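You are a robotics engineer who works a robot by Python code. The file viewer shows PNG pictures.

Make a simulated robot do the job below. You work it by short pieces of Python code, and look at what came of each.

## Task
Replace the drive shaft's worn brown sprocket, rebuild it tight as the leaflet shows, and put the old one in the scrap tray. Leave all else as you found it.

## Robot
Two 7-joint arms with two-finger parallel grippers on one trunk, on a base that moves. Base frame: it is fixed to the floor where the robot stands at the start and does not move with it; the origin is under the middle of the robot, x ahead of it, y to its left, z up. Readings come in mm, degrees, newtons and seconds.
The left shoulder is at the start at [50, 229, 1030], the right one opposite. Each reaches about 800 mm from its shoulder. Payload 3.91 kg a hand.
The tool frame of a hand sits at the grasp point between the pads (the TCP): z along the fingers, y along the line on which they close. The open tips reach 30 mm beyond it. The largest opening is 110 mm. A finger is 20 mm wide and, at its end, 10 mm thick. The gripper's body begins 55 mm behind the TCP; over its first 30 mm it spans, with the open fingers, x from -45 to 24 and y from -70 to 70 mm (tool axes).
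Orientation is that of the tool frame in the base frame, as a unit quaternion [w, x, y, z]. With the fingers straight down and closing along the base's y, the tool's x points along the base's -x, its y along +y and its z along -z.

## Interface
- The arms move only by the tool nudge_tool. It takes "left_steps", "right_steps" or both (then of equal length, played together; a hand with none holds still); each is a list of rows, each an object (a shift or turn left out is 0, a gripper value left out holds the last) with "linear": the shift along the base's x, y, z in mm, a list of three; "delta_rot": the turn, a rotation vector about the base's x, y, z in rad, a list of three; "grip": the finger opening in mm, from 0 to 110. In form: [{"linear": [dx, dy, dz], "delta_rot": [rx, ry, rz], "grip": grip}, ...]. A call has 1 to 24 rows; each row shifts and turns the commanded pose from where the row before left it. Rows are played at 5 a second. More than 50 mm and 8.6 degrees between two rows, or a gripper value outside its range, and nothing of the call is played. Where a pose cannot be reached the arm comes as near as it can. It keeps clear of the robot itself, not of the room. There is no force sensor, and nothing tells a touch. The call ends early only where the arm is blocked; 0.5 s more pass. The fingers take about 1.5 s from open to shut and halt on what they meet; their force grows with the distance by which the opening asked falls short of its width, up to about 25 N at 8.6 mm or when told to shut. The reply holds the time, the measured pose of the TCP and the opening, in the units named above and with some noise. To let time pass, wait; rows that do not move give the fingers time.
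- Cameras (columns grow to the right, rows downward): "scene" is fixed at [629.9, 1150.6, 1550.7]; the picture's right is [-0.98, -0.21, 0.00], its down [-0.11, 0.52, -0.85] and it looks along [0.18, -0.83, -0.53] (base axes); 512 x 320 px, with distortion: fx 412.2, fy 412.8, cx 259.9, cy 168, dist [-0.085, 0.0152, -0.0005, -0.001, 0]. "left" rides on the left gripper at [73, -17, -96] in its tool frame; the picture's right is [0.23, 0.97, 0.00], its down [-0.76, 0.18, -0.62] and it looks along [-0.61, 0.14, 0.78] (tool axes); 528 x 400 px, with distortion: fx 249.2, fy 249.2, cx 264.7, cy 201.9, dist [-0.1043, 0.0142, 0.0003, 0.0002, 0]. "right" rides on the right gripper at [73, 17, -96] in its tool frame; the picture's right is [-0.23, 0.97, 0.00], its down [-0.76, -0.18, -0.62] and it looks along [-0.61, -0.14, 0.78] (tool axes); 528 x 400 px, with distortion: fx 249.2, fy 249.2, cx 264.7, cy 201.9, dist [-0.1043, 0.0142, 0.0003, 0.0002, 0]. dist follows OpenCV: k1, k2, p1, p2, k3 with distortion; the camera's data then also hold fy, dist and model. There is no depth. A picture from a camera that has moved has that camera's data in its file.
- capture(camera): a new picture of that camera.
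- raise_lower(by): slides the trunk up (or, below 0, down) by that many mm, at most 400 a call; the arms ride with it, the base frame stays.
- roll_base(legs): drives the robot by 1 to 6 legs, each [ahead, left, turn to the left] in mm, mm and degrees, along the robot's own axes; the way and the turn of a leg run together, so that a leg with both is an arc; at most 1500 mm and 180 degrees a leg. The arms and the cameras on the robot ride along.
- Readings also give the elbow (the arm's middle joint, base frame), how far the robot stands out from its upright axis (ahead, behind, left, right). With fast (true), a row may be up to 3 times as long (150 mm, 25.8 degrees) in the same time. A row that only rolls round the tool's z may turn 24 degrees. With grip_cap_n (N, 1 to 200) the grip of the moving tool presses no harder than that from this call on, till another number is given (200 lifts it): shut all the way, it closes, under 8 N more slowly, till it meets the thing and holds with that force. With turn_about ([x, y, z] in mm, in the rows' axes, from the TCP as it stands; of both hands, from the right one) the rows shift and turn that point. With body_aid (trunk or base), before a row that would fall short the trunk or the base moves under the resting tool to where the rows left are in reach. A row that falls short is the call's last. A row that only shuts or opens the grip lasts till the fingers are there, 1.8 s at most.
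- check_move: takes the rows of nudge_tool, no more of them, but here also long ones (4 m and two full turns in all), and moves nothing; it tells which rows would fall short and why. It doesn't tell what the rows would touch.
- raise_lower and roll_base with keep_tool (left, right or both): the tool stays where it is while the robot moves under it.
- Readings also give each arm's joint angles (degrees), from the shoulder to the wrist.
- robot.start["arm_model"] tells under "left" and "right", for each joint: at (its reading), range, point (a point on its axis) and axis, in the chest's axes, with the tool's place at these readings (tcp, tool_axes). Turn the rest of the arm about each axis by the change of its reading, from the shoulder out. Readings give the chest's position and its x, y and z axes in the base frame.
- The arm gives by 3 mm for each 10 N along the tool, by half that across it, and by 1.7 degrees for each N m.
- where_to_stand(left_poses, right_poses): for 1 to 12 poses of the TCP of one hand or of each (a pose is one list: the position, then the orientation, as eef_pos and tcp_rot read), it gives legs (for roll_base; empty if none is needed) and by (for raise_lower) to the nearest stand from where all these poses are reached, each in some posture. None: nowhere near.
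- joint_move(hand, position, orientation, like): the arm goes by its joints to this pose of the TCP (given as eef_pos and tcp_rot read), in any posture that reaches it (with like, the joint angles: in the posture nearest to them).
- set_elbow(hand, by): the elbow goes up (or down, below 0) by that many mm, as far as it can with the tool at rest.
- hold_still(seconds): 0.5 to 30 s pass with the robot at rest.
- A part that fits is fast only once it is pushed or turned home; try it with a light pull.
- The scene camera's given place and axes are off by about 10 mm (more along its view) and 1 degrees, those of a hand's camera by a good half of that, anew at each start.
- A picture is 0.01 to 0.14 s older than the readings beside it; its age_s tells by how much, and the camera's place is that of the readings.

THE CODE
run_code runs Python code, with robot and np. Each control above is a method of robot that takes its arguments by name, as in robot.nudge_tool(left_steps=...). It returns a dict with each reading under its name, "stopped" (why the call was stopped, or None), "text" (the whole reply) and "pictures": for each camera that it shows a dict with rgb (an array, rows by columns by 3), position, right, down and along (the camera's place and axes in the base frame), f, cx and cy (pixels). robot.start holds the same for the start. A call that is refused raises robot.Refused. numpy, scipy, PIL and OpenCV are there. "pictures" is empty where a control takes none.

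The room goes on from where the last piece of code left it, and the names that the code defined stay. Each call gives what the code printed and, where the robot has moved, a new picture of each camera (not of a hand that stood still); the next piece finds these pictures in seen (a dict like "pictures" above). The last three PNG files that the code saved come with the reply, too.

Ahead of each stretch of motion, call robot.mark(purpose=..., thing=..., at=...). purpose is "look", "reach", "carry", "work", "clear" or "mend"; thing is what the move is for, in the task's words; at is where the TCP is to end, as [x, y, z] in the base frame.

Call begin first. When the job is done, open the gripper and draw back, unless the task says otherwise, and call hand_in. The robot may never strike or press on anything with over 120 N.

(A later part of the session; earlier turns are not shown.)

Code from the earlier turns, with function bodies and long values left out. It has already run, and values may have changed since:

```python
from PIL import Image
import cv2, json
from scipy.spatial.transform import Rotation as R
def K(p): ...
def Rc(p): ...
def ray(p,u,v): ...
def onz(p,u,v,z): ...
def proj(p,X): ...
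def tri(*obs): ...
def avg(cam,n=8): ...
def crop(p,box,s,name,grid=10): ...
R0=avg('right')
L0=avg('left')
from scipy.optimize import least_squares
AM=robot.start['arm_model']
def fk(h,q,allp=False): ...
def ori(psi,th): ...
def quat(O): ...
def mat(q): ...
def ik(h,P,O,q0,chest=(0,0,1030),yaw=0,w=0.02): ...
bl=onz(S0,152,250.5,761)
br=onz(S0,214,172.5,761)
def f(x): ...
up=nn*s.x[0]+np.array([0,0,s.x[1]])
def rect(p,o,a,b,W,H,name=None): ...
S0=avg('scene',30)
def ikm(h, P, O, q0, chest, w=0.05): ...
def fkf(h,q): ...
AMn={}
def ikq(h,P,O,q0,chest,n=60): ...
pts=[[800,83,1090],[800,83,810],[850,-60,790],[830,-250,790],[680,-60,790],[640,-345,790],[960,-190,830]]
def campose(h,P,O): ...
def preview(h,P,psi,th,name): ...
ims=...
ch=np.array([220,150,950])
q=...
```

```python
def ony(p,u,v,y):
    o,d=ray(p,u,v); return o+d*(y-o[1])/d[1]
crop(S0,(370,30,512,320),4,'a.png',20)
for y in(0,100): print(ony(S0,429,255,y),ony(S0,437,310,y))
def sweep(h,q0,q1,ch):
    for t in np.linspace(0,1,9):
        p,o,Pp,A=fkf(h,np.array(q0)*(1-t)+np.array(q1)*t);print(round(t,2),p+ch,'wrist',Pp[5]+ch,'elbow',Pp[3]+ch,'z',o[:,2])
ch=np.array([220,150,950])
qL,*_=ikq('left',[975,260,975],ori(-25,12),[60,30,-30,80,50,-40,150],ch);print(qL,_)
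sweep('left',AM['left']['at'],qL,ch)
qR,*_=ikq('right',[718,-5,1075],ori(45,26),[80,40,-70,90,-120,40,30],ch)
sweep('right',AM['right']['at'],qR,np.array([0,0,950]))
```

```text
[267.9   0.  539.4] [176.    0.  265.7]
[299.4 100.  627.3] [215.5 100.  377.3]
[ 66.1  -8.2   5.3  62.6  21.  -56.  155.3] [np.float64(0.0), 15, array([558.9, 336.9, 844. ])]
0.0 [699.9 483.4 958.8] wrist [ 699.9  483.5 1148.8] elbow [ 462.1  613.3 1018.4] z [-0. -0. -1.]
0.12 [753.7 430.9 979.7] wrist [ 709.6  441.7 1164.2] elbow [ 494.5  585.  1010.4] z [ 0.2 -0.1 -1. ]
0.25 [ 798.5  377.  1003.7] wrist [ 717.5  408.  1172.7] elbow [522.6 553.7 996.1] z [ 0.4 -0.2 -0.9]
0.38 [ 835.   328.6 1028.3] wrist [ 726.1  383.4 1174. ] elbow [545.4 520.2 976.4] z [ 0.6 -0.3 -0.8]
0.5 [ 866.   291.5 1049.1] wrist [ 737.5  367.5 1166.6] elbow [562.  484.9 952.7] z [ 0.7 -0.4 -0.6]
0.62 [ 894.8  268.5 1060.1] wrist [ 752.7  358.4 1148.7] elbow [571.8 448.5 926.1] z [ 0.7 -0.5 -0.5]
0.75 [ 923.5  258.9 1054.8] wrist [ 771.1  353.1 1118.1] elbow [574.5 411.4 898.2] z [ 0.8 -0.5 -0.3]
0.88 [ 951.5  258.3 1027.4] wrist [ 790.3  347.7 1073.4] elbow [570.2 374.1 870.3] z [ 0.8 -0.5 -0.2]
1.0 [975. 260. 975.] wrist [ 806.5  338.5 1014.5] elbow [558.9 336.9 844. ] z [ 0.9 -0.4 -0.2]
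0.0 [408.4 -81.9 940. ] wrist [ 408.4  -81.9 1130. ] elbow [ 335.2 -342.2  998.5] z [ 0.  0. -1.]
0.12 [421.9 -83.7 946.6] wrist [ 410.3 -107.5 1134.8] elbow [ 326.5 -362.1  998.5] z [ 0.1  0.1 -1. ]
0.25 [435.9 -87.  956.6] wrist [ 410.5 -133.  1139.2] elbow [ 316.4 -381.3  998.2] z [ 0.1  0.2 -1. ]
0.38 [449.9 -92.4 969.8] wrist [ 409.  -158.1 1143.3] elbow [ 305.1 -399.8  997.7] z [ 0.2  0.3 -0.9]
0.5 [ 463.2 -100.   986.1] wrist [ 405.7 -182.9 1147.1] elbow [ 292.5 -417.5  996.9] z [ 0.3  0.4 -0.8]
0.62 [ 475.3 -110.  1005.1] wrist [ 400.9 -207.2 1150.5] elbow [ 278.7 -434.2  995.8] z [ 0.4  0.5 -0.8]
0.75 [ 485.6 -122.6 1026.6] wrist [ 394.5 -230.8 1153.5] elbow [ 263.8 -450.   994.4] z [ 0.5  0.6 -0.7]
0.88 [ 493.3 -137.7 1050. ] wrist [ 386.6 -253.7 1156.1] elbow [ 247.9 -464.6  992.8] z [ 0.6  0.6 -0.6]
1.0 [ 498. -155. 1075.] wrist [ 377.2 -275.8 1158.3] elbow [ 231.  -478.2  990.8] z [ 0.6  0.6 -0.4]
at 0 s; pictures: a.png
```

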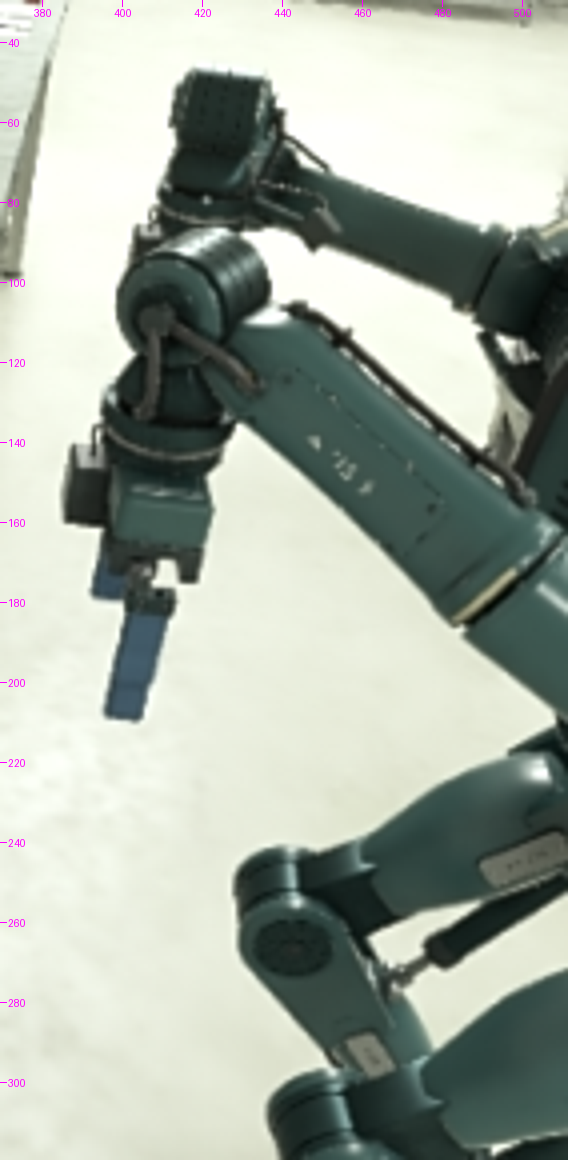

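```python
P0=np.array(robot.start['left_eef_pos'])
for n,u,v,y in [('tip out',396,209,393),('tip in',404,209.5,393),('box low',385.7,159.5,345),('box top',385.7,145,345),('body l',397,165,380),('body r',421,165,380),('ring l',395.5,131,333),('ring r',428,135,333)]:
    print(n,ony(S0,u,v,y)-P0)
robot.mark(purpose='reach',thing='black collar on the drive shaft',at=[718,-5,1075])
r=robot.raise_lower(by=-80);print(r['text'])
r=robot.joint_move(hand='right',position=[498,-155,1075],orientation=quat(ori(45,26)),like=[float(x) for x in qR]);print(r['text'])
```

```text
tip out [  8.5  59.7 -36.2]
tip in [ -8.5  59.7 -35. ]
box low [43.6 11.7 57.2]
box top [49.1 11.7 92.5]
body l [23.4 46.7 66.7]
body r [-24.4  46.7  72.9]
ring l [ 32.6  -0.3 121.7]
ring r [-34.9  -0.3 119.9]
t: 1.6
left_eef_pos: [479.2, 333.3, 959.7]
left_tcp_rot: [0.0, 0.001, 1.0, 0.0]
left_finger_gap: 110.2
left_joint angles: [109.3, 52.5, -81.3, 82.3, 99.2, -115.2, 32.8]
left_elbow: [241.7, 460.8, 1018.0]
right_eef_pos: [408.2, -80.8, 941.7]
right_tcp_rot: [0.0, -0.001, 1.0, 0.001]
right_finger_gap: 109.9
right_joint angles: [98.4, 24.7, -66.5, 98.6, -77.3, 115.2, -101.6]
right_elbow: [335.8, -341.7, 1001.0]
trunk travel left (down, up): [-170.0, 333.0]
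robot x, y, heading: [1.8, 2.1, -0.1]
stands out: [527.0, 295.0, 527.0, 409.0]
chest position: [0.0, -0.7, 948.5]
chest axes: [[1.0, 0.0, 0.0001], [0.0, 1.0, 0.0], [-0.0001, 0.0, 1.0]]
t: 4.3
left_eef_pos: [479.8, 333.4, 959.1]
left_tcp_rot: [0.0, 0.001, 1.0, 0.0]
left_finger_gap: 110.2
left_joint angles: [108.8, 52.9, -81.4, 82.9, 99.1, -114.6, 32.9]
left_elbow: [242.3, 464.6, 1021.6]
right_eef_pos: [498.6, -154.2, 1075.1]
right_tcp_rot: [-0.202, 0.784, 0.325, 0.49]
right_finger_gap: 109.9
right_joint angles: [100.9, 57.1, -63.2, 108.4, -84.7, 58.9, 13.2]
right_elbow: [230.2, -480.0, 999.3]
trunk travel left (down, up): [-170.0, 333.0]
robot x, y, heading: [1.8, 2.1, -0.1]
stands out: [566.0, 295.0, 528.0, 550.0]
chest position: [0.1, -0.0, 953.1]
chest axes: [[1.0, 0.0, 0.0], [0.0, 1.0, 0.0], [0.0, 0.0, 1.0]]
at 4 s; pictures: scene, right, left
```

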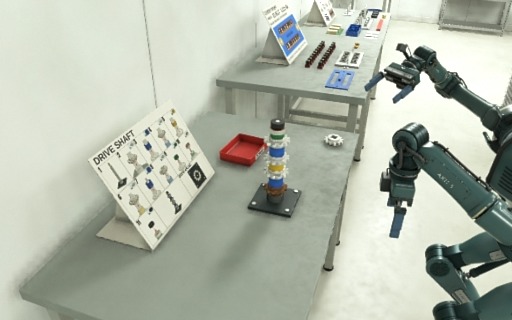

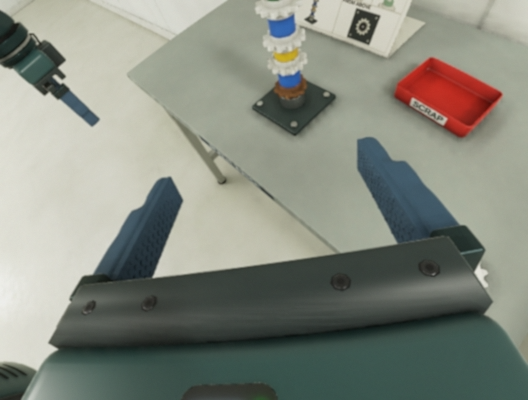

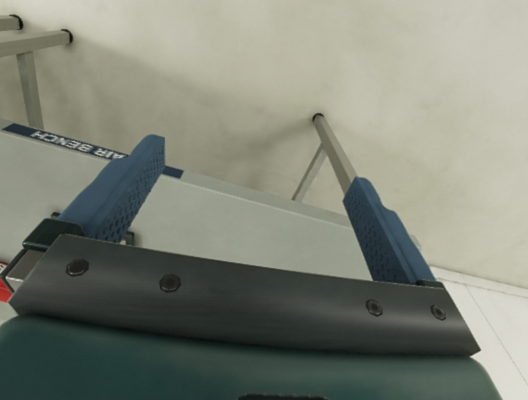

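```python
LOG={}
def snap(name,cam='right',n=8):
    p=avg(cam,n)
    rs=[robot.capture(camera=cam) for i in range(3)]
    LOG[name]=p; return p
r=robot.capture(camera='right');print(r.keys())
R1=snap('R1');L1=snap('L1','left')
r=robot.roll_base(legs=[[218,148,0]]);print(r['text'])
R2=snap('R2');L2=snap('L2','left')
crop(R2,(200,50,380,240),5,'a.png')
crop(R1,(240,0,420,150),6,'b.png')
```

```text
dict_keys(['stopped', 'text', 'taken', 'pictures'])
t: 6.5
left_eef_pos: [697.2, 482.2, 958.9]
left_tcp_rot: [0.0, 0.001, 1.0, 0.0]
left_finger_gap: 110.2
left_joint angles: [108.8, 52.8, -81.4, 82.9, 99.1, -114.6, 32.9]
left_elbow: [454.6, 610.4, 1020.7]
right_eef_pos: [715.2, -6.7, 1075.1]
right_tcp_rot: [-0.201, 0.784, 0.326, 0.489]
right_finger_gap: 109.9
right_joint angles: [101.0, 57.1, -63.2, 108.4, -84.7, 59.0, 13.1]
right_elbow: [447.4, -333.5, 997.0]
trunk travel left (down, up): [-173.0, 330.0]
robot x, y, heading: [214.7, 149.4, -0.2]
stands out: [566.0, 295.0, 528.0, 550.0]
chest position: [216.4, 147.5, 953.0]
chest axes: [[1.0, 0.0, -0.0001], [0.0, 1.0, -0.0001], [0.0001, 0.0001, 1.0]]
at 6 s; pictures: scene, right, left, a.png, b.png
```

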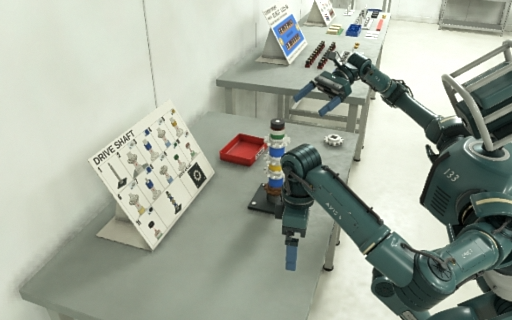

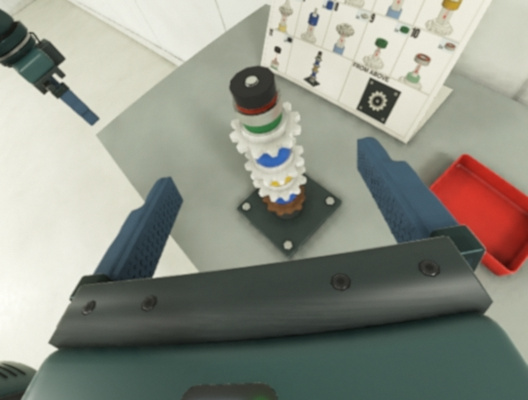

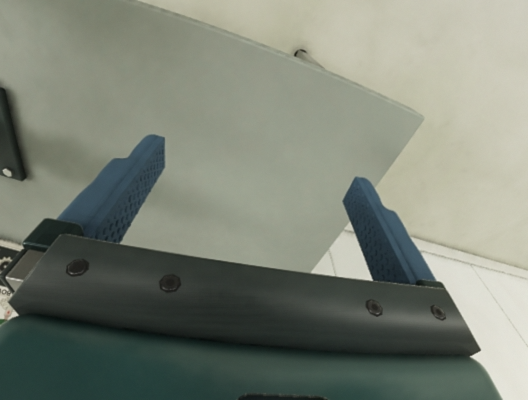

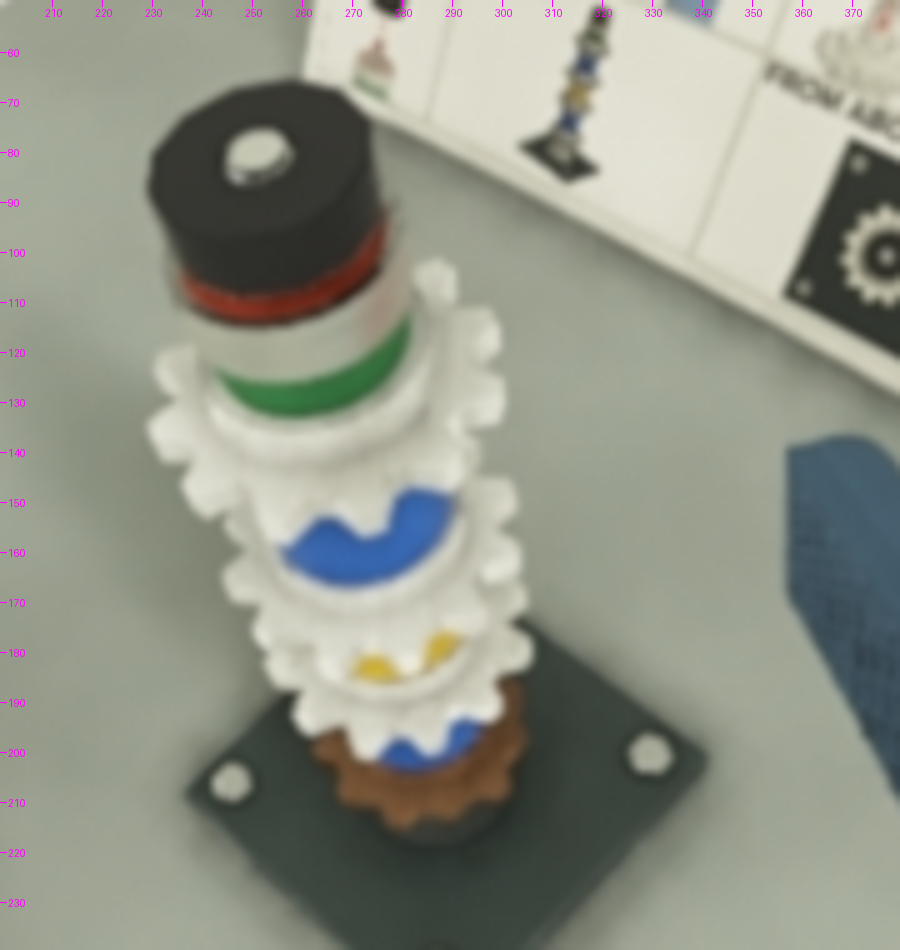

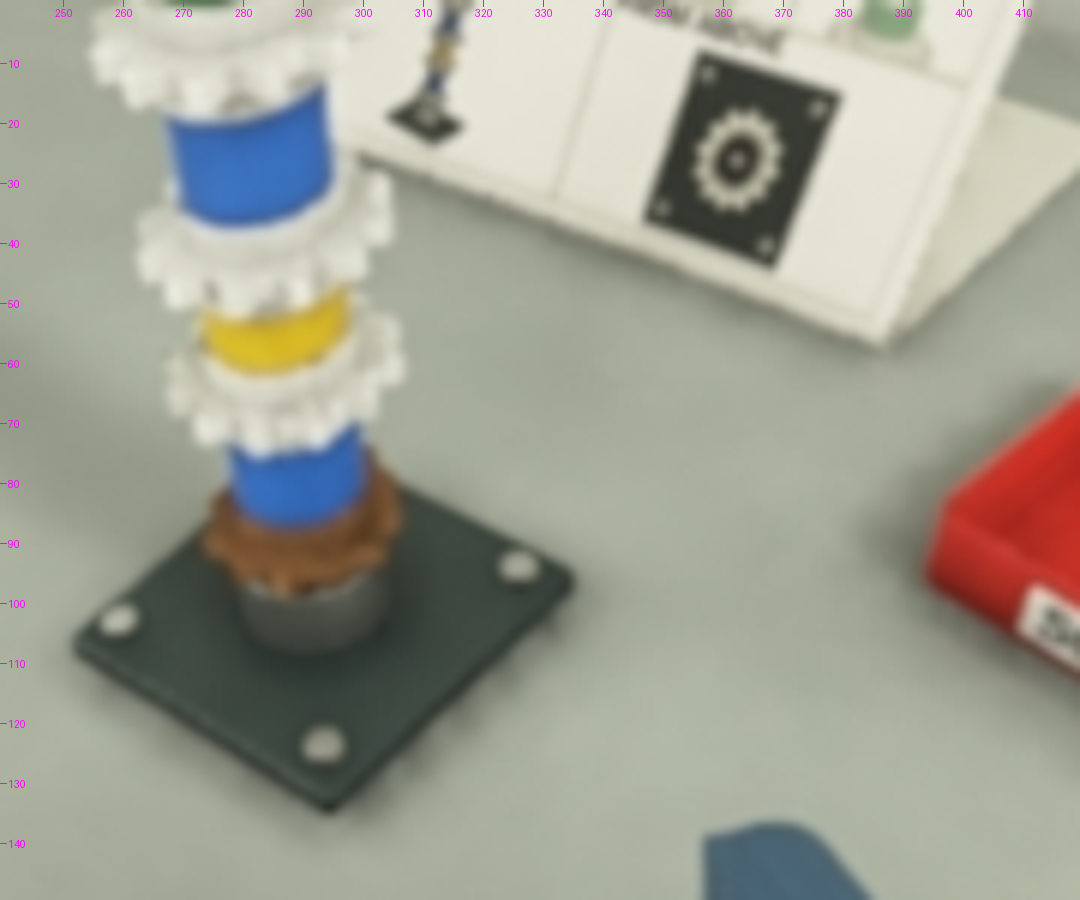

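```python
R2=snap('R2',n=24)
rect(R2,bl+up,br-bl,-up,1200,840,'a.png')
print(tri((R1,259,102.7),(R2,245.7,205.8),(S0,286.5,209.5)),tri((R1,259,102.7),(R2,245.7,205.8)))
print(tri((R1,293.3,123.5),(R2,287.7,245),(S0,295.3,190.5)),tri((R1,293.3,123.5),(R2,287.7,245)))
print(tri((R1,326,93.8),(R2,329.6,200.2)))
print('top',tri((R2,251,79.5),(S0,277,120.5)))
crop(R2,(220,160,360,270),7,'b.png')
```

```text
(array([758.1, 152.9, 776.9]), [2.7, 2.0, 3.8]) (array([757.9, 155.8, 772.3]), [1.0, 1.0])
(array([745.5,  46. , 776.3]), [2.4, 2.4, 4.2]) (array([744.2,  47.1, 773.4]), [0.9, 0.9])
(array([853. ,  35.7, 770.5]), [1.1, 1.1])
top (array([ 805.8,   91.5, 1043. ]), [2.5, 2.5])
at 6 s; pictures: a.png, b.png
```

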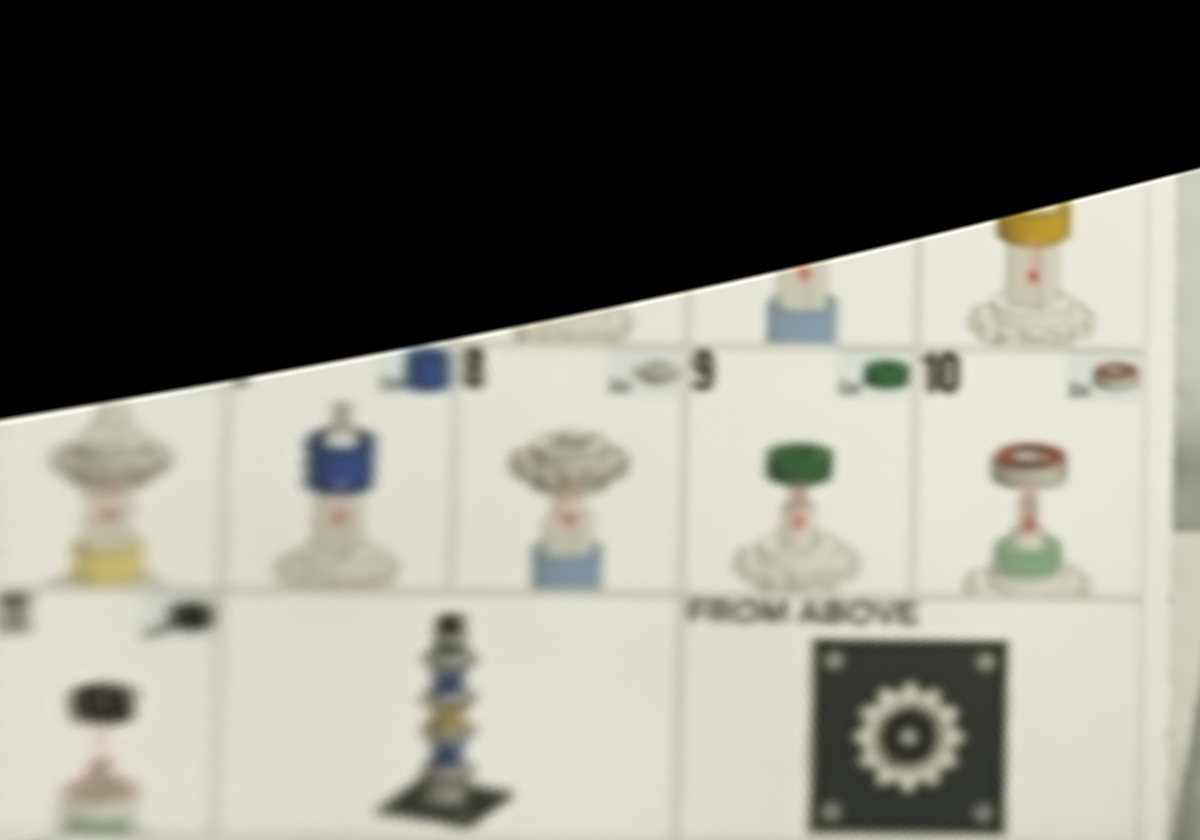

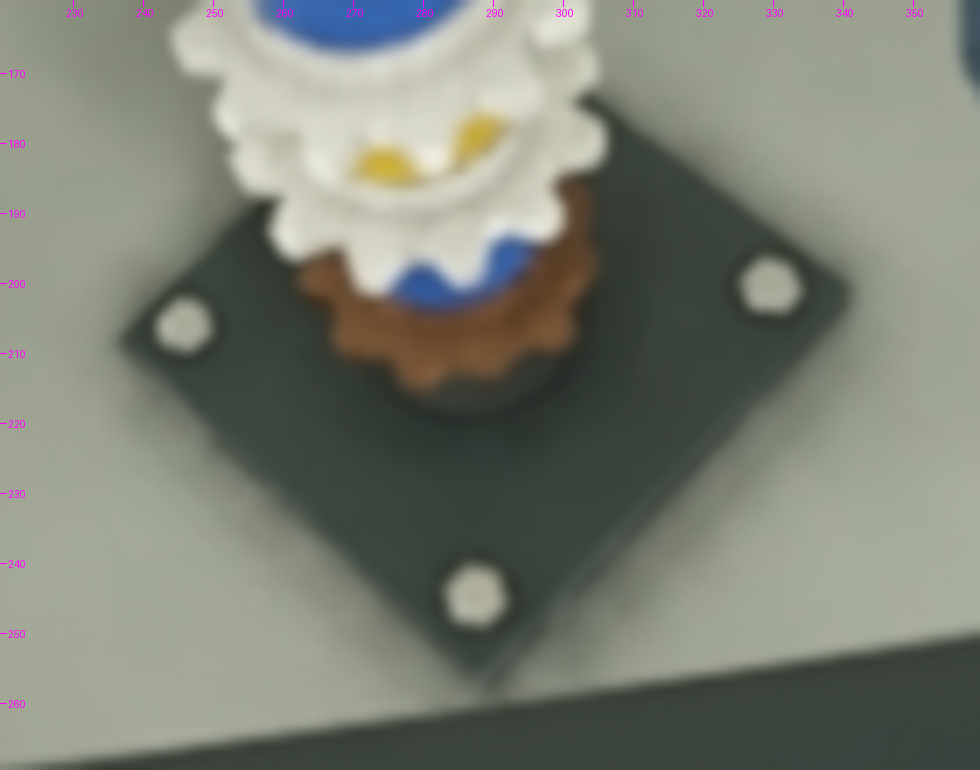

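```python
ch=np.array(r['chest position']);qL0=r['left_joint angles']
SH=np.array([806.,92.])
ims=[]
for psi,th,D,h in [(-55,-2,260,1055),(-62,-2,260,1055),(-62,2,250,1075),(-70,0,260,1065)]:
    O=ori(psi,th);cam=np.r_[SH-D*np.array([np.cos(np.radians(psi-8)),np.sin(np.radians(psi-8))]),h]
    P=cam-O@np.array([73,-17,-96.])
    print(psi,P)
    for q in ([60,40,-30,100,100,-40,150],[55,38,-24,105,-80,48,-21]):
        print('   ',*ikq('left',P,O,q,ch))
    p=campose('left',P,O);im=robot.start['pictures']['left']['rgb'].copy()
    for z,rr in[(790,24),(810,39),(990,39),(1043,22),(1075,39)]:
        a=np.linspace(0,6.29,40);X=np.c_[SH[0]+rr*np.cos(a),SH[1]+rr*np.sin(a),np.full(40,z)]
        cv2.polylines(im,[proj(p,X).round().astype(np.int32)],False,(255,0,0),1)
    ims.append(im)
Image.fromarray(np.vstack([np.hstack(ims[:2]),np.hstack(ims[2:])])).save('a.png')
```

```text
-55 [730.5 233.2 985.4]
    [ 37.4   5.6  -1.3 116.2  62.5 -70.2 159.5] 0.0 13 [469.6 406.  719.9]
    [  50.2   43.1  -33.9  116.2 -104.6   32.    -2.2] 0.0 28 [456.6 580.3 816. ]
-62 [748.3 241.4 985.4]
    [ 63.   50.3 -50.  107.1 113.2 -24.1 148. ] 0.0 24 [459.2 605.1 869.2]
    [ 50.6  39.8 -30.5 107.  -82.9  37.7 -24.9] 0.0 37 [466.2 567.2 810.9]
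-62 [749.3 236.5 998.7]
    [ 73.1  51.8 -58.4 106.2 112.7 -24.9 153.9] 0.0 18 [465.7 609.5 903.4]
    [ 56.4  40.5 -33.6 106.2 -85.4  41.  -19. ] 0.0 38 [477.9 569.5 832.6]
-70 [768.8 250.3 992. ]
    [ 58.8  40.1 -35.9  94.9 117.1 -45.2 138.3] 0.0 34 [484.1 567.1 840.2]
    [ 55.7  36.3 -29.7  94.9 -68.8  49.4 -39.1] 0.0 49 [487.5 552.  823.4]
at 6 s; pictures: a.png
```

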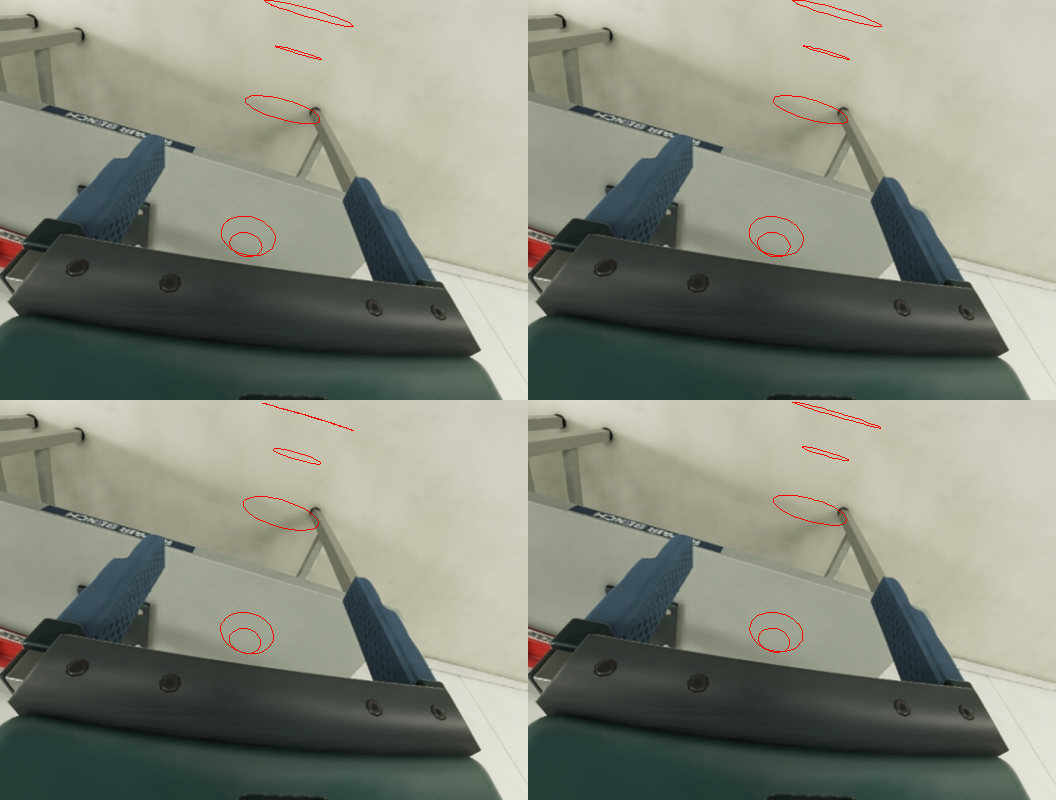

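```python
psi,th,D,h=-58,-2,262,1058
O=ori(psi,th);cam=np.r_[SH-D*np.array([np.cos(np.radians(psi-6)),np.sin(np.radians(psi-6))]),h]
PL=cam-O@np.array([73,-17,-96.]);print(PL)
qL,*_=ikq('left',PL,O,[63,50,-50,107,113,-24,148],ch);print(qL,_)
sweep('left',qL0,qL,ch)
```

```text
[728.9 235.  988.4]
[ 90.3  58.9 -84.9 114.6 131.1  -3.6 141.4] [np.float64(0.0), 29, array([443.4, 631.7, 955.8])]
0.0 [696.3 480.4 959.1] wrist [ 696.2  480.4 1149.1] elbow [ 457.7  611.5 1021.3] z [ 0.  0. -1.]
0.12 [716.  436.4 940.7] wrist [ 694.   468.  1126.8] elbow [ 457.4  614.1 1012.5] z [ 0.1 -0.2 -1. ]
0.25 [728.8 390.8 930.3] wrist [ 689.9  456.1 1104.4] elbow [ 456.6  616.8 1003.8] z [ 0.2 -0.3 -0.9]
0.38 [735.4 346.7 927.9] wrist [ 684.   444.6 1082.4] elbow [455.4 619.4 995.3] z [ 0.3 -0.5 -0.8]
0.5 [737.  307.1 932.7] wrist [ 676.3  433.7 1060.7] elbow [453.7 621.9 987. ] z [ 0.3 -0.7 -0.7]
0.62 [735.6 274.6 943.4] wrist [ 666.8  423.3 1039.6] elbow [451.7 624.4 978.8] z [ 0.4 -0.8 -0.5]
0.75 [732.9 251.2 958. ] wrist [ 655.6  413.6 1019.4] elbow [449.3 626.9 970.9] z [ 0.4 -0.9 -0.3]
0.88 [730.3 237.9 973.9] wrist [ 642.7  404.4 1000. ] elbow [446.6 629.3 963.2] z [ 0.5 -0.9 -0.1]
1.0 [728.9 235.  988.4] wrist [628.2 395.9 981.8] elbow [443.4 631.7 955.8] z [ 0.5 -0.8  0. ]
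at 6 s; pictures: none, as the robot has not moved
```

```python
robot.mark(purpose='look',thing='drive shaft, from the side',at=[float(x) for x in PL])
r=robot.joint_move(hand='left',position=[float(x) for x in PL],orientation=quat(O),like=[80,56,-70,114.6,118,-12,150]);print(r['text'])
L3=snap('L3','left',24);R3=snap('R3',n=16)
crop(L3,(220,20,360,150),7,'a.png');crop(L3,(190,130,330,270),7,'b.png')
```

```text
t: 9.7
left_eef_pos: [728.2, 235.1, 987.1]
left_tcp_rot: [0.351, 0.607, -0.338, 0.628]
left_finger_gap: 110.2
left_joint angles: [94.1, 59.0, -89.4, 114.5, 163.9, -2.7, 110.0]
left_elbow: [443.3, 631.1, 965.4]
right_eef_pos: [715.6, -6.4, 1075.1]
right_tcp_rot: [-0.201, 0.784, 0.326, 0.489]
right_finger_gap: 109.9
right_joint angles: [101.0, 57.0, -63.2, 108.3, -84.6, 59.1, 13.1]
right_elbow: [443.0, -332.0, 995.4]
trunk travel left (down, up): [-173.0, 330.0]
robot x, y, heading: [215.2, 149.7, -0.2]
stands out: [584.0, 295.0, 546.0, 550.0]
chest position: [216.8, 149.2, 952.4]
chest axes: [[1.0, 0.0, 0.0], [0.0, 1.0, 0.0], [0.0, 0.0, 1.0]]
at 10 s; pictures: scene, left, a.png, b.png
```

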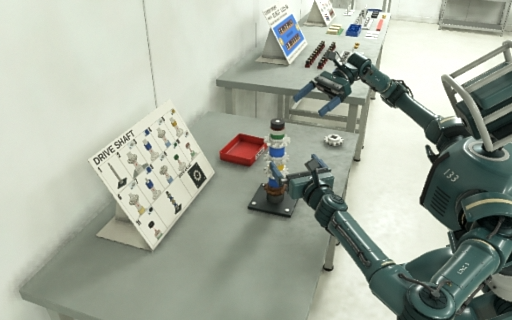

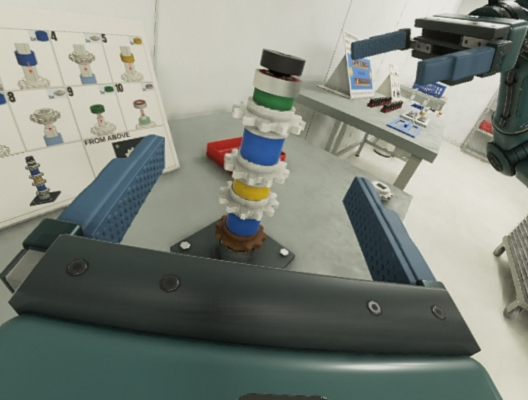

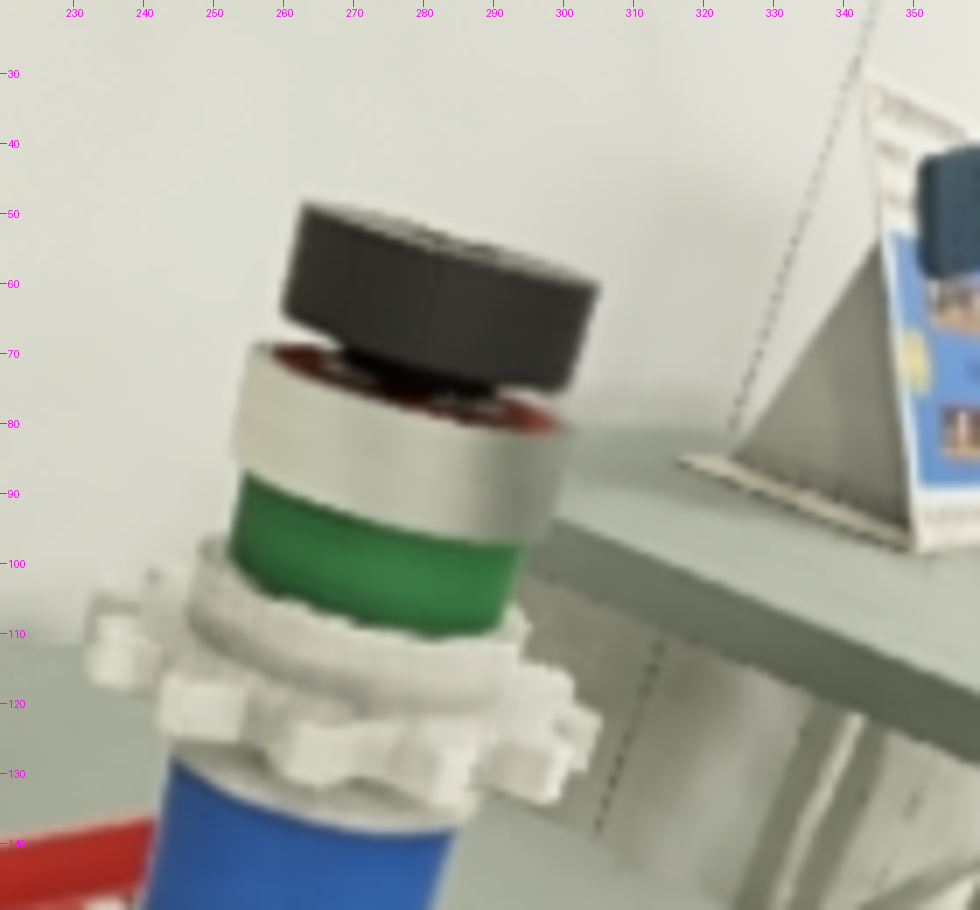

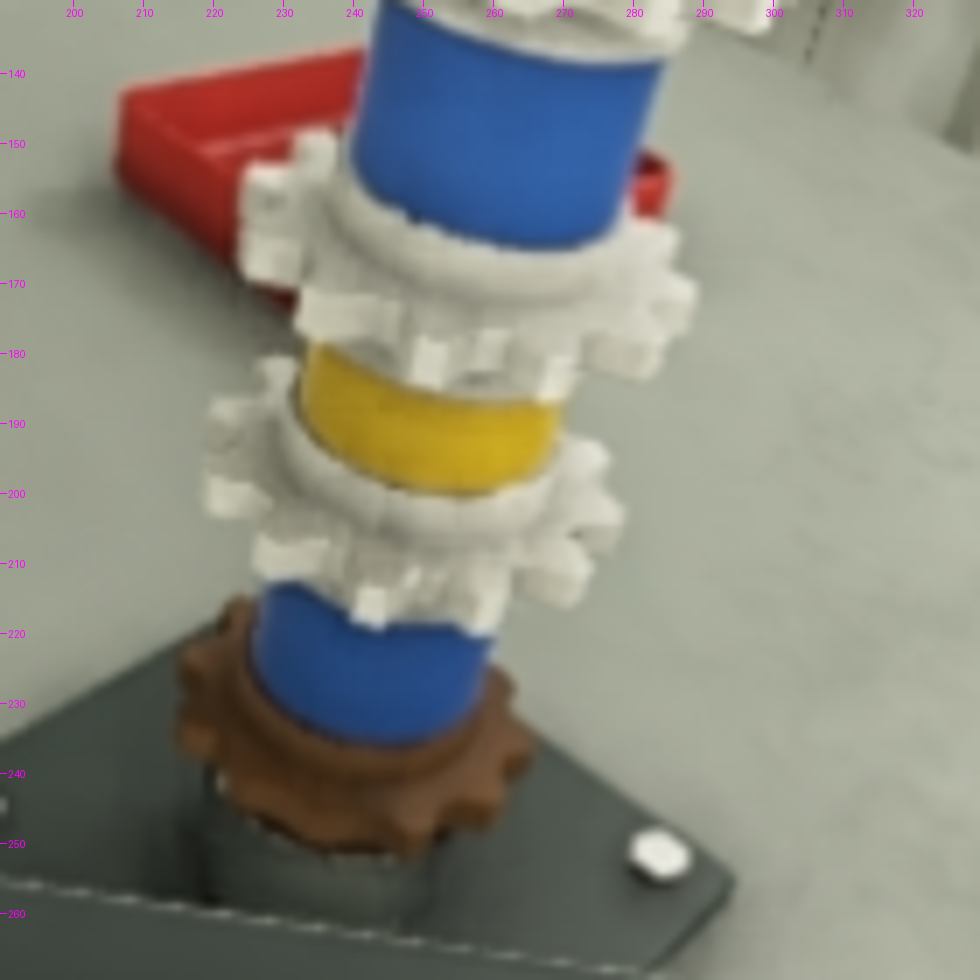

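```python
NOM={'right':dict(t=np.array([73,17,-96.])),'left':dict(t=np.array([73,-17,-96.]))}
for h in NOM:
    p0=robot.start['pictures'][h];O0=mat(robot.start[h+'_tcp_rot']);P0=np.array(robot.start[h+'_eef_pos'])
    print(h,O0.T@(p0['position']-P0));print(np.round(O0.T@Rc(p0),4).tolist())
for h,p in(('right',R3),('left',L3)):
    O0=mat(r[h+'_tcp_rot']);P0=np.array(r[h+'_eef_pos'])
    print(h,O0.T@(p['position']-P0),np.round(O0.T@Rc(p),4).tolist())
    for x,y in[(10,55),(-10,55),(10,-55),(-10,-55)]:
        print(x,y,proj(p,P0+O0@[x,y,30]))
def two(p,b1,b2,s,name):
    crop(p,b1,s,'t1.png',5);crop(p,b2,s,'t2.png',5);a=Image.open('t1.png');b=Image.open('t2.png')
    im=Image.new('RGB',(a.width+b.width,max(a.height,b.height)));im.paste(a,(0,0));im.paste(b,(a.width,0));im.save(name)
    import os;os.remove('t1.png');os.remove('t2.png')
two(R0,(140,165,195,225),(345,125,400,185),11,'a.png')
two(L2,(125,125,180,185),(335,165,390,225),11,'b.png')
crop(L3,(340,10,500,110),7,'c.png')
```

```text
right [ 72.9  15.9 -95.8]
[[-0.2293, -0.7625, -0.6049], [0.9732, -0.1792, -0.1433], [0.0009, -0.6217, 0.7833]]
left [ 73.3 -17.  -94.6]
[[0.2302, -0.7607, -0.6069], [0.9731, 0.1796, 0.144], [-0.0005, -0.6237, 0.7816]]
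right [ 71.7  15.1 -95.6] [[-0.2287, -0.7623, -0.6055], [0.9734, -0.1792, -0.1423], [-0.0, -0.6218, 0.7831]]
10 55 [[363.6 130.5]]
-10 55 [[363.7 162.4]]
10 -55 [[173.7 170.8]]
-10 -55 [[187.3 196.8]]
left [ 74.  -15.8 -96.8] [[0.2268, -0.7611, -0.6077], [0.9739, 0.1793, 0.1389], [0.0033, -0.6234, 0.782]]
10 55 [[355.7 172.7]]
-10 55 [[342.3 198.2]]
10 -55 [[168.9 133.5]]
-10 -55 [[168.8 164.6]]
at 10 s; pictures: a.png, b.png, c.png
```

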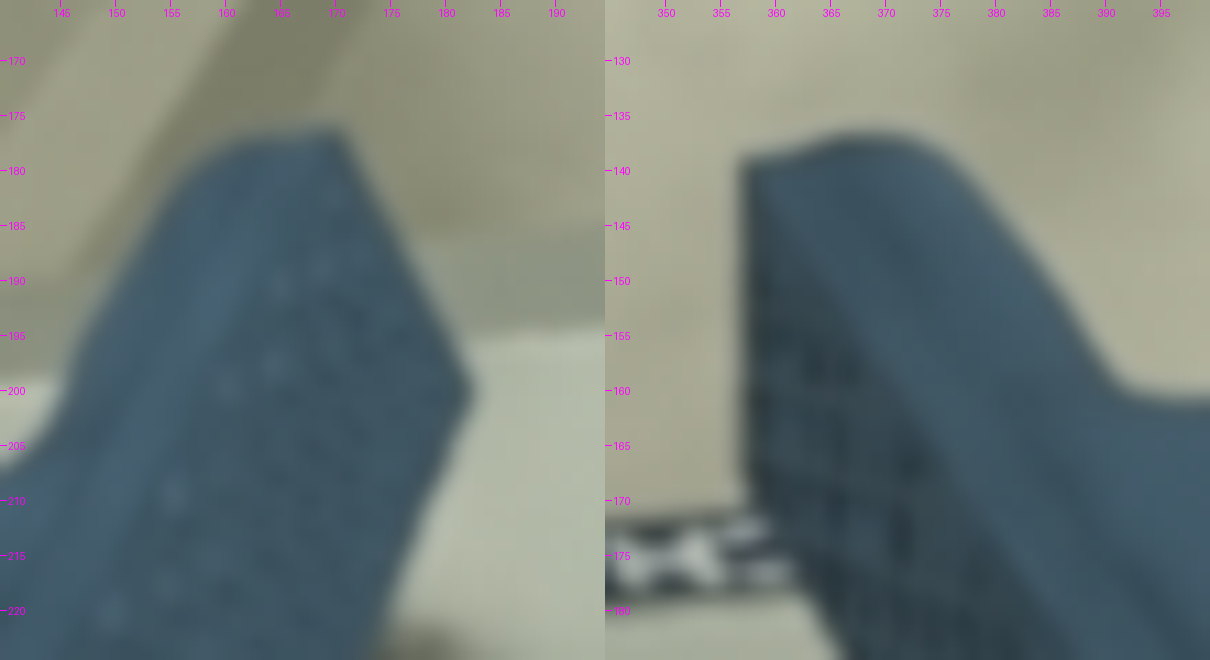

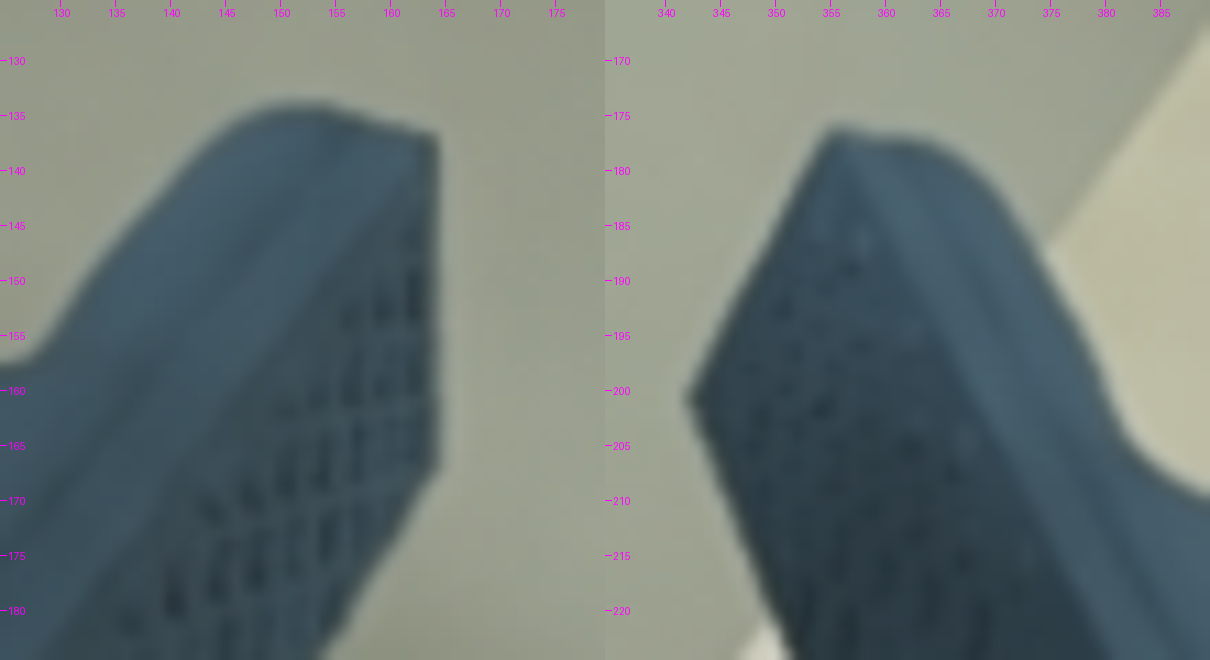

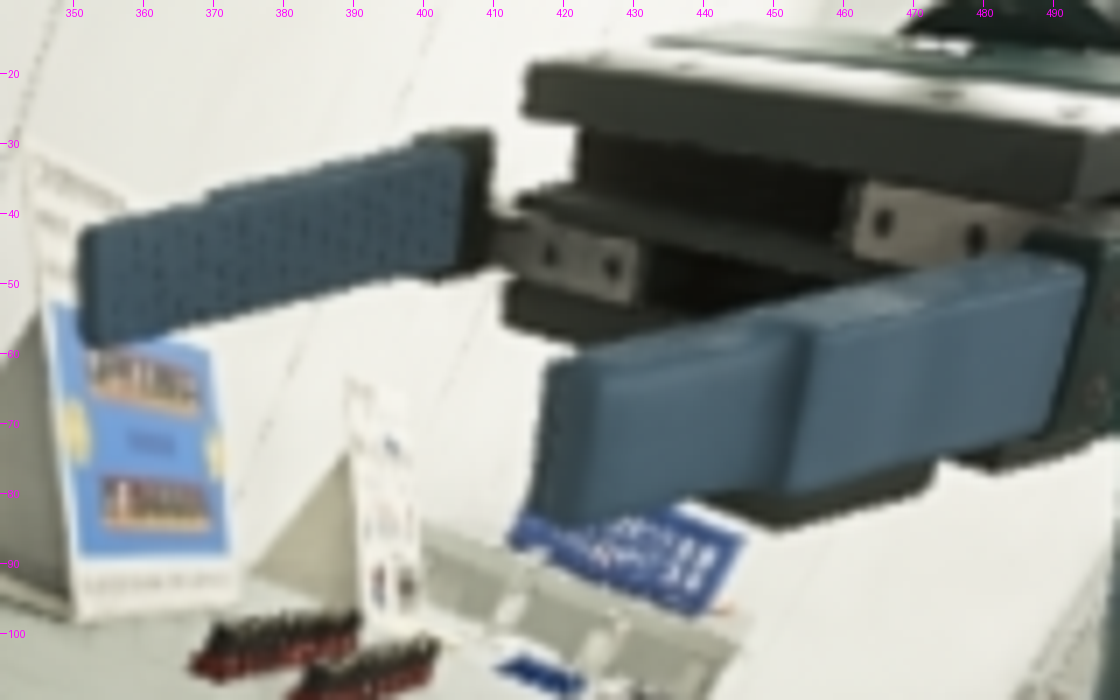

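```python
ps=[robot.capture(camera='right')['pictures']['right'] for i in range(20)]
print(np.std([p['position'] for p in ps],0)*10,np.std([p['along'] for p in ps],0)*1000)
def rawmount(h):
    s=1 if h=='right' else -1
    al=np.array([-0.607,-s*0.1414,0.782]);rt=np.array([-s*0.227,0.974,0]);al/=np.linalg.norm(al);rt-=al*(rt@al);rt/=np.linalg.norm(rt)
    return np.array([73.,17*s,-96]),np.array([rt,np.cross(al,rt),al]).T
def orth(M):
    U,_,V=np.linalg.svd(M);return U@V
def toolof(p,h):
    t,M=rawmount(h);O=orth(Rc(p))@M.T;return p['position']-O@t,O
print(toolof(R3,'right')[0],r['right_eef_pos'],toolof(L3,'left')[0],r['left_eef_pos'])
def blob(p,u,v,rad=7):
    g=p['rgb'].astype(float).mean(2);u0,v0=int(round(u)),int(round(v));x0=max(0,u0-rad);w=g[v0-rad:v0+rad+1,x0:u0+rad+1]
    lo=np.percentile(w,20);hi=w.max();m=np.clip((w-lo)/(hi-lo)-.3,0,.3)
    from scipy.ndimage import label
    lb,_=label(m>0);m=m*(lb==lb[rad,u0-x0]);yy,xx=np.mgrid[v0-rad:v0+rad+1,x0:u0+rad+1]
    return round((m*xx).sum()/m.sum(),2),round((m*yy).sum()/m.sum(),2)
OBS=[]
for n,c,p,u,v,rad in [('NR','scene',S0,295.3,190.5,4),('NR','right',R0,359.5,243,5),('NR','right',R1,293.3,123.5,6),('NR','right',R3,287.5,244.5,7),('NR','left',L3,283.7,251.5,6),
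 ('NL','scene',S0,286.5,209.5,4),('NL','left',L0,140,211.7,4),('NL','right',R1,259,102.7,5),('NL','right',R3,245.7,205.8,6),('NL','left',L2,7.5,173,6),
 ('FR','right',R1,326,93.8,5),('FR','right',R3,329.6,200.2,7),('FR','left',L3,185,245,6),('FL','scene',S0,253.4,202.5,4),('top','scene',S0,277,120.5,3)]:
    b=blob(p,u,v,rad);print(n,c,u,v,b);OBS.append((n,c,p,b,0.4))
OBS+=[('top','right',R3,(251,79.9),0.5),('top','left',L3,(283.7,54.2),0.5)]
FING=[('right',(1,-1),(170.5,176)),('right',(-1,-1),(182.8,200.3)),('right',(1,1),(356.8,138.8)),('right',(-1,1),(357.3,169.5)),
 ('left',(1,-1),(164.3,136.8)),('left',(-1,-1),(164.3,167.3)),('left',(1,1),(355,176)),('left',(-1,1),(341.8,201))]
XF=[(L3,R3,(1,1),110,(353,42)),(L3,R3,(-1,1),110,(353.5,59)),(L3,R3,(1,-1),110,(417.5,61.5)),(L3,R3,(-1,-1),110,(415.3,82.5))]
CAL={c:np.zeros(6) for c in('right','left','scene')}
def cal(p,c,d=None):
    d=CAL[c] if d is None else d;M=orth(Rc(p));q=dict(p)
    q['position']=p['position']+M@d[:3];M=M@cv2.Rodrigues(np.radians(d[3:]))[0]
    q['right'],q['down'],q['along']=M.T;return q
def BA():
    global PT
    names=sorted({o[0] for o in OBS});X0={'NR':[745,46,774],'NL':[758,154,774],'FR':[853,35,774],'FL':[865,143,774],'top':[806,92,1043]}
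    x0=np.r_[np.zeros(18),10,30,np.ravel([X0.get(n,PT.get(n,[800,0,770]) if 'PT' in globals() else [800,0,770]) for n in names])]
    def f(x):
        D={'right':x[:6],'left':x[6:12],'scene':x[12:18]};w,tz=x[18:20];P=dict(zip(names,x[20:].reshape(-1,3)));e=[]
        for n,c,p,uv,s in OBS: e+=list((proj(cal(p,c,D[c]),P[n])[0]-uv)/s)
        for h,(a,b),uv in FING:
            p=R3 if h=='right' else L3;T,O=toolof(p,h);e+=list((proj(cal(p,h,D[h]),T+O@[a*w,b*55,tz])[0]-uv)/0.5)
        for pl,pr,(a,b),g,uv in XF:
            T,O=toolof(pr,'right');e+=list((proj(cal(pl,'left',D['left']),T+O@[a*w,b*g/2,tz])[0]-uv)/0.7)
        e+=list(x[:12]/np.tile([4,4,4,.5,.5,.5],2))+list(x[12:18]/[8,8,12,.8,.8,.8])+[(w-10)/.5,(tz-30)/.7]
        e+=[(P[k][2]-P['NR'][2])/.2 for k in('NL','FR','FL')]
        e+=list((P['NL']+P['FR']-P['NR']-P['FL'])[:2]/.2)+list(((P['NL']+P['FR'])/2-P['top'])[:2]/.7)
        return np.array(e)
    s=least_squares(f,x0);x=s.x
    CAL.update(right=x[:6],left=x[6:12],scene=x[12:18]);PT=dict(zip(names,x[20:].reshape(-1,3)))
    print({k:np.round(v,2).tolist() for k,v in CAL.items()},x[18:20]);print(PT);print('res',s.fun[:2*(len(OBS)+len(FING)+len(XF))])
BA()
```

```text
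[0. 0. 0.] [0. 0. 0.]
[ 714.1   -5.  1073.9] [715.6, -6.4, 1075.1] [727.  235.4 988. ] [728.2, 235.1, 987.1]
NR scene 295.3 190.5 (np.float64(295.54), np.float64(188.7))
NR right 359.5 243 (np.float64(359.7), np.float64(242.97))
NR right 293.3 123.5 (np.float64(293.48), np.float64(123.73))
NR right 287.5 244.5 (np.float64(287.48), np.float64(244.92))
NR left 283.7 251.5 (np.float64(284.73), np.float64(250.57))
NL scene 286.5 209.5 (np.float64(286.66), np.float64(209.5))
NL left 140 211.7 (np.float64(139.91), np.float64(211.79))
NL right 259 102.7 (np.float64(257.57), np.float64(101.12))
NL right 245.7 205.8 (np.float64(245.8), np.float64(206.09))
NL left 7.5 173 (np.float64(6.42), np.float64(174.24))
FR right 326 93.8 (np.float64(327.23), np.float64(92.09))
FR right 329.6 200.2 (np.float64(329.59), np.float64(200.55))
FR left 185 245 (np.float64(184.7), np.float64(244.77))
FL scene 253.4 202.5 (np.float64(253.51), np.float64(202.61))
top scene 277 120.5 (np.float64(277.28), np.float64(120.56))
{'right': [-2.79, -4.63, 6.43, 1.16, 1.59, -0.47], 'left': [-1.11, -6.89, 10.02, 0.79, 0.09, 3.89], 'scene': [-3.5, 5.92, -121.59, -0.2, -1.16, 4.62]} [ 9.6 37.5]
{'FL': array([922.9, 175.1, 757.2]), 'FR': array([891. ,  63.8, 755. ]), 'NL': array([796.8, 159.4, 757.4]), 'NR': array([764.5,  47.9, 757. ]), 'top': array([ 813. ,   95.8, 1042.9])}
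res [  8.7  -3.1  -8.1  15.9   1.3  13.7   8.3   4.6 -21.9  27.8  -1.8  -9.
  21.5  53.1  16.3   3.9  20.7 -14.5  -8.  -71.1 -19.8   0.8 -14.8 -28.7
  56.4 -29.6 -12.2  10.7   5.2   1.3   1.1  -4.4 -30.   -2.2  -3.1   1.3
  -2.4   2.8   1.8   2.1   0.2   0.2   0.2  17.8   3.9  18.3   9.2  -6.6
  11.8  -4.8 -16.3   0.6 -15.    0.3 -13.4  -6.9 -12.3  -4.6]
at 10 s; pictures: none, as the robot has not moved
```

```python
OBS=[('NR','scene',S0,(295.4,190.5),.4),('NR','right',R0,(359.7,243.0),.4),('NR','right',R1,(293.5,123.7),.4),('NR','right',R3,(287.5,244.9),.4),('NR','left',L3,(283.7,251.6),.4),
('NL','scene',S0,(286.6,209.5),.4),('NL','left',L0,(139.9,211.8),.6),('NL','right',R1,(259.1,102.7),.4),('NL','right',R3,(245.8,206.1),.4),('FL','left',L2,(7.5,173),1.),
('FR','right',R1,(326,93.8),.4),('FR','right',R3,(329.6,200.5),.4),('FR','left',L3,(184.7,244.8),.4),('FL','scene',S0,(253.5,202.6),.4),('top','scene',S0,(277.3,120.55),.4),
('top','right',R3,(251,79.9),0.5),('top','left',L3,(283.7,54.2),0.5)]
BA()
crop(L2,(0,140,50,200),10,'a.png')
```

```text
{'right': [3.52, -3.87, 0.02, -0.33, -0.59, -2.34], 'left': [-8.9, -2.89, 10.08, 0.51, 3.53, 0.42], 'scene': [13.62, 13.49, -84.03, -0.2, -0.86, -0.99]} [ 9.4 30.9]
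{'FL': array([875.7, 181. , 761.5]), 'FR': array([870.4,  66.5, 758.5]), 'NL': array([752.9, 160.7, 761.4]), 'NR': array([747.2,  45.6, 761.1]), 'top': array([ 804.4,  101.4, 1040.3])}
res [  0.4  -4.9   3.1  -2.9  13.3  11.    4.9   7.9 -26.9  24.8   3.9  -4.2
 -13.4  -6.    6.3   9.6  -2.8   6.6  11.2   5.6  -4.9  -7.4 -17.7 -24.5
  46.2 -33.6  -8.3   8.5   3.9   0.6  -7.2  -1.3 -13.2  -0.9   0.2  -4.9
  -0.2  -5.5   3.3   6.8   1.1   3.6  -2.7  -3.7  -4.8  -0.4  12.5   2.9
  10.4   2.6  -8.3   3.8  -9.2   2.6  -5.7   2.2  -7.4   2.7]
at 10 s; pictures: a.png
```

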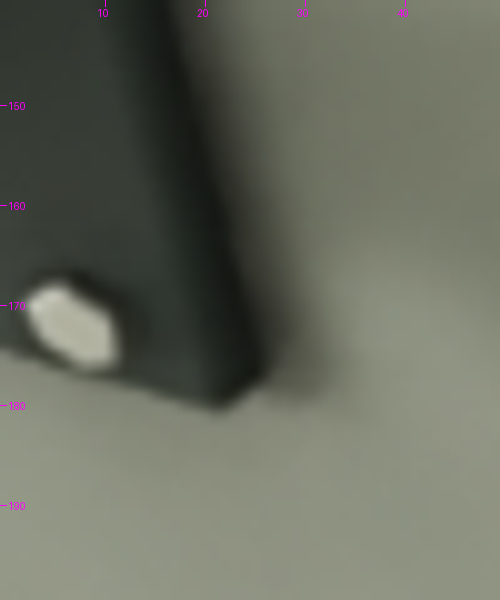

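```python
OBS[12]=('FL',)+OBS[12][1:];OBS[9]=('FL','left',L2,(6.6,172.2),.6)
BA()
c=PT['top'];d=PT['FR']+PT['FL']-PT['NR']-PT['NL'];print(np.degrees(np.arctan2(d[1],d[0])),np.linalg.norm(d)/2,np.linalg.norm(PT['NL']-PT['NR']))
def side(p,c,name,ctr,z0,z1,half=60,s=6):
    q=cal(p,c);d=np.r_[ctr[:2]-q['position'][:2],0];d/=np.linalg.norm(d);rt=np.array([d[1],-d[0],0])
    W=int(2*half*s);H=int((z1-z0)*s)
    im=rect(q,np.r_[ctr[:2],z1]-rt*half,rt*2*half,np.array([0,0,z0-z1]),W,H).copy()
    for z in range(int(z0//10+1)*10,int(z1),10):
        y=int((z1-z)*s);cv2.line(im,(0,y),(12,y),(255,0,255));cv2.putText(im,str(z),(14,y+4),0,.4,(255,0,255))
    for x in range(-half+10,half,10):
        X=int((x+half)*s);cv2.line(im,(X,0),(X,10),(255,0,255));cv2.putText(im,str(x),(X-10,22),0,.4,(255,0,255))
    if name:Image.fromarray(im).save(name)
    return im
side(L3,'left','a.png',c,900,1060,s=7);side(L3,'left','b.png',c,760,920,s=7);
```

```text
{'right': [0.3, -2.24, -2.01, -0.19, 0.44, -0.55], 'left': [2.48, -1.31, 1.09, 0.18, -0.09, 0.1], 'scene': [-0.07, 1.34, 1.46, -0.05, 0.08, -0.21]} [ 9.7 29.2]
{'FL': array([866.1, 139.1, 775.6]), 'FR': array([853.8,  32.3, 775.5]), 'NL': array([759. , 151.3, 775.5]), 'NR': array([746.8,  44.5, 775.5]), 'top': array([ 805.7,   92.1, 1042.1])}
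res [ 0.2 -0.2  0.3  1.  -1.  -1.2  0.4  0.7  0.   0.8  0.  -0.  -0.8 -0.9
 -0.3 -1.3  0.3  0.7  0.5 -0.7 -0.5 -0.7  0.7  1.1 -0.4  0.4 -0.2  0.1
 -0.   0.2  0.5  0.8 -0.7 -1.  -0.6 -0.6  0.8 -0.   0.3  0.7 -0.9 -1.
  0.1  0.3  0.7  0.5  0.1 -0.1  0.1  0.1  1.4  1.2  1.   0.7 -0.6 -2.
 -1.5 -0.5]
-6.477715613307674 107.75650947985636 107.50304356621088
at 10 s; pictures: a.png, b.png
```

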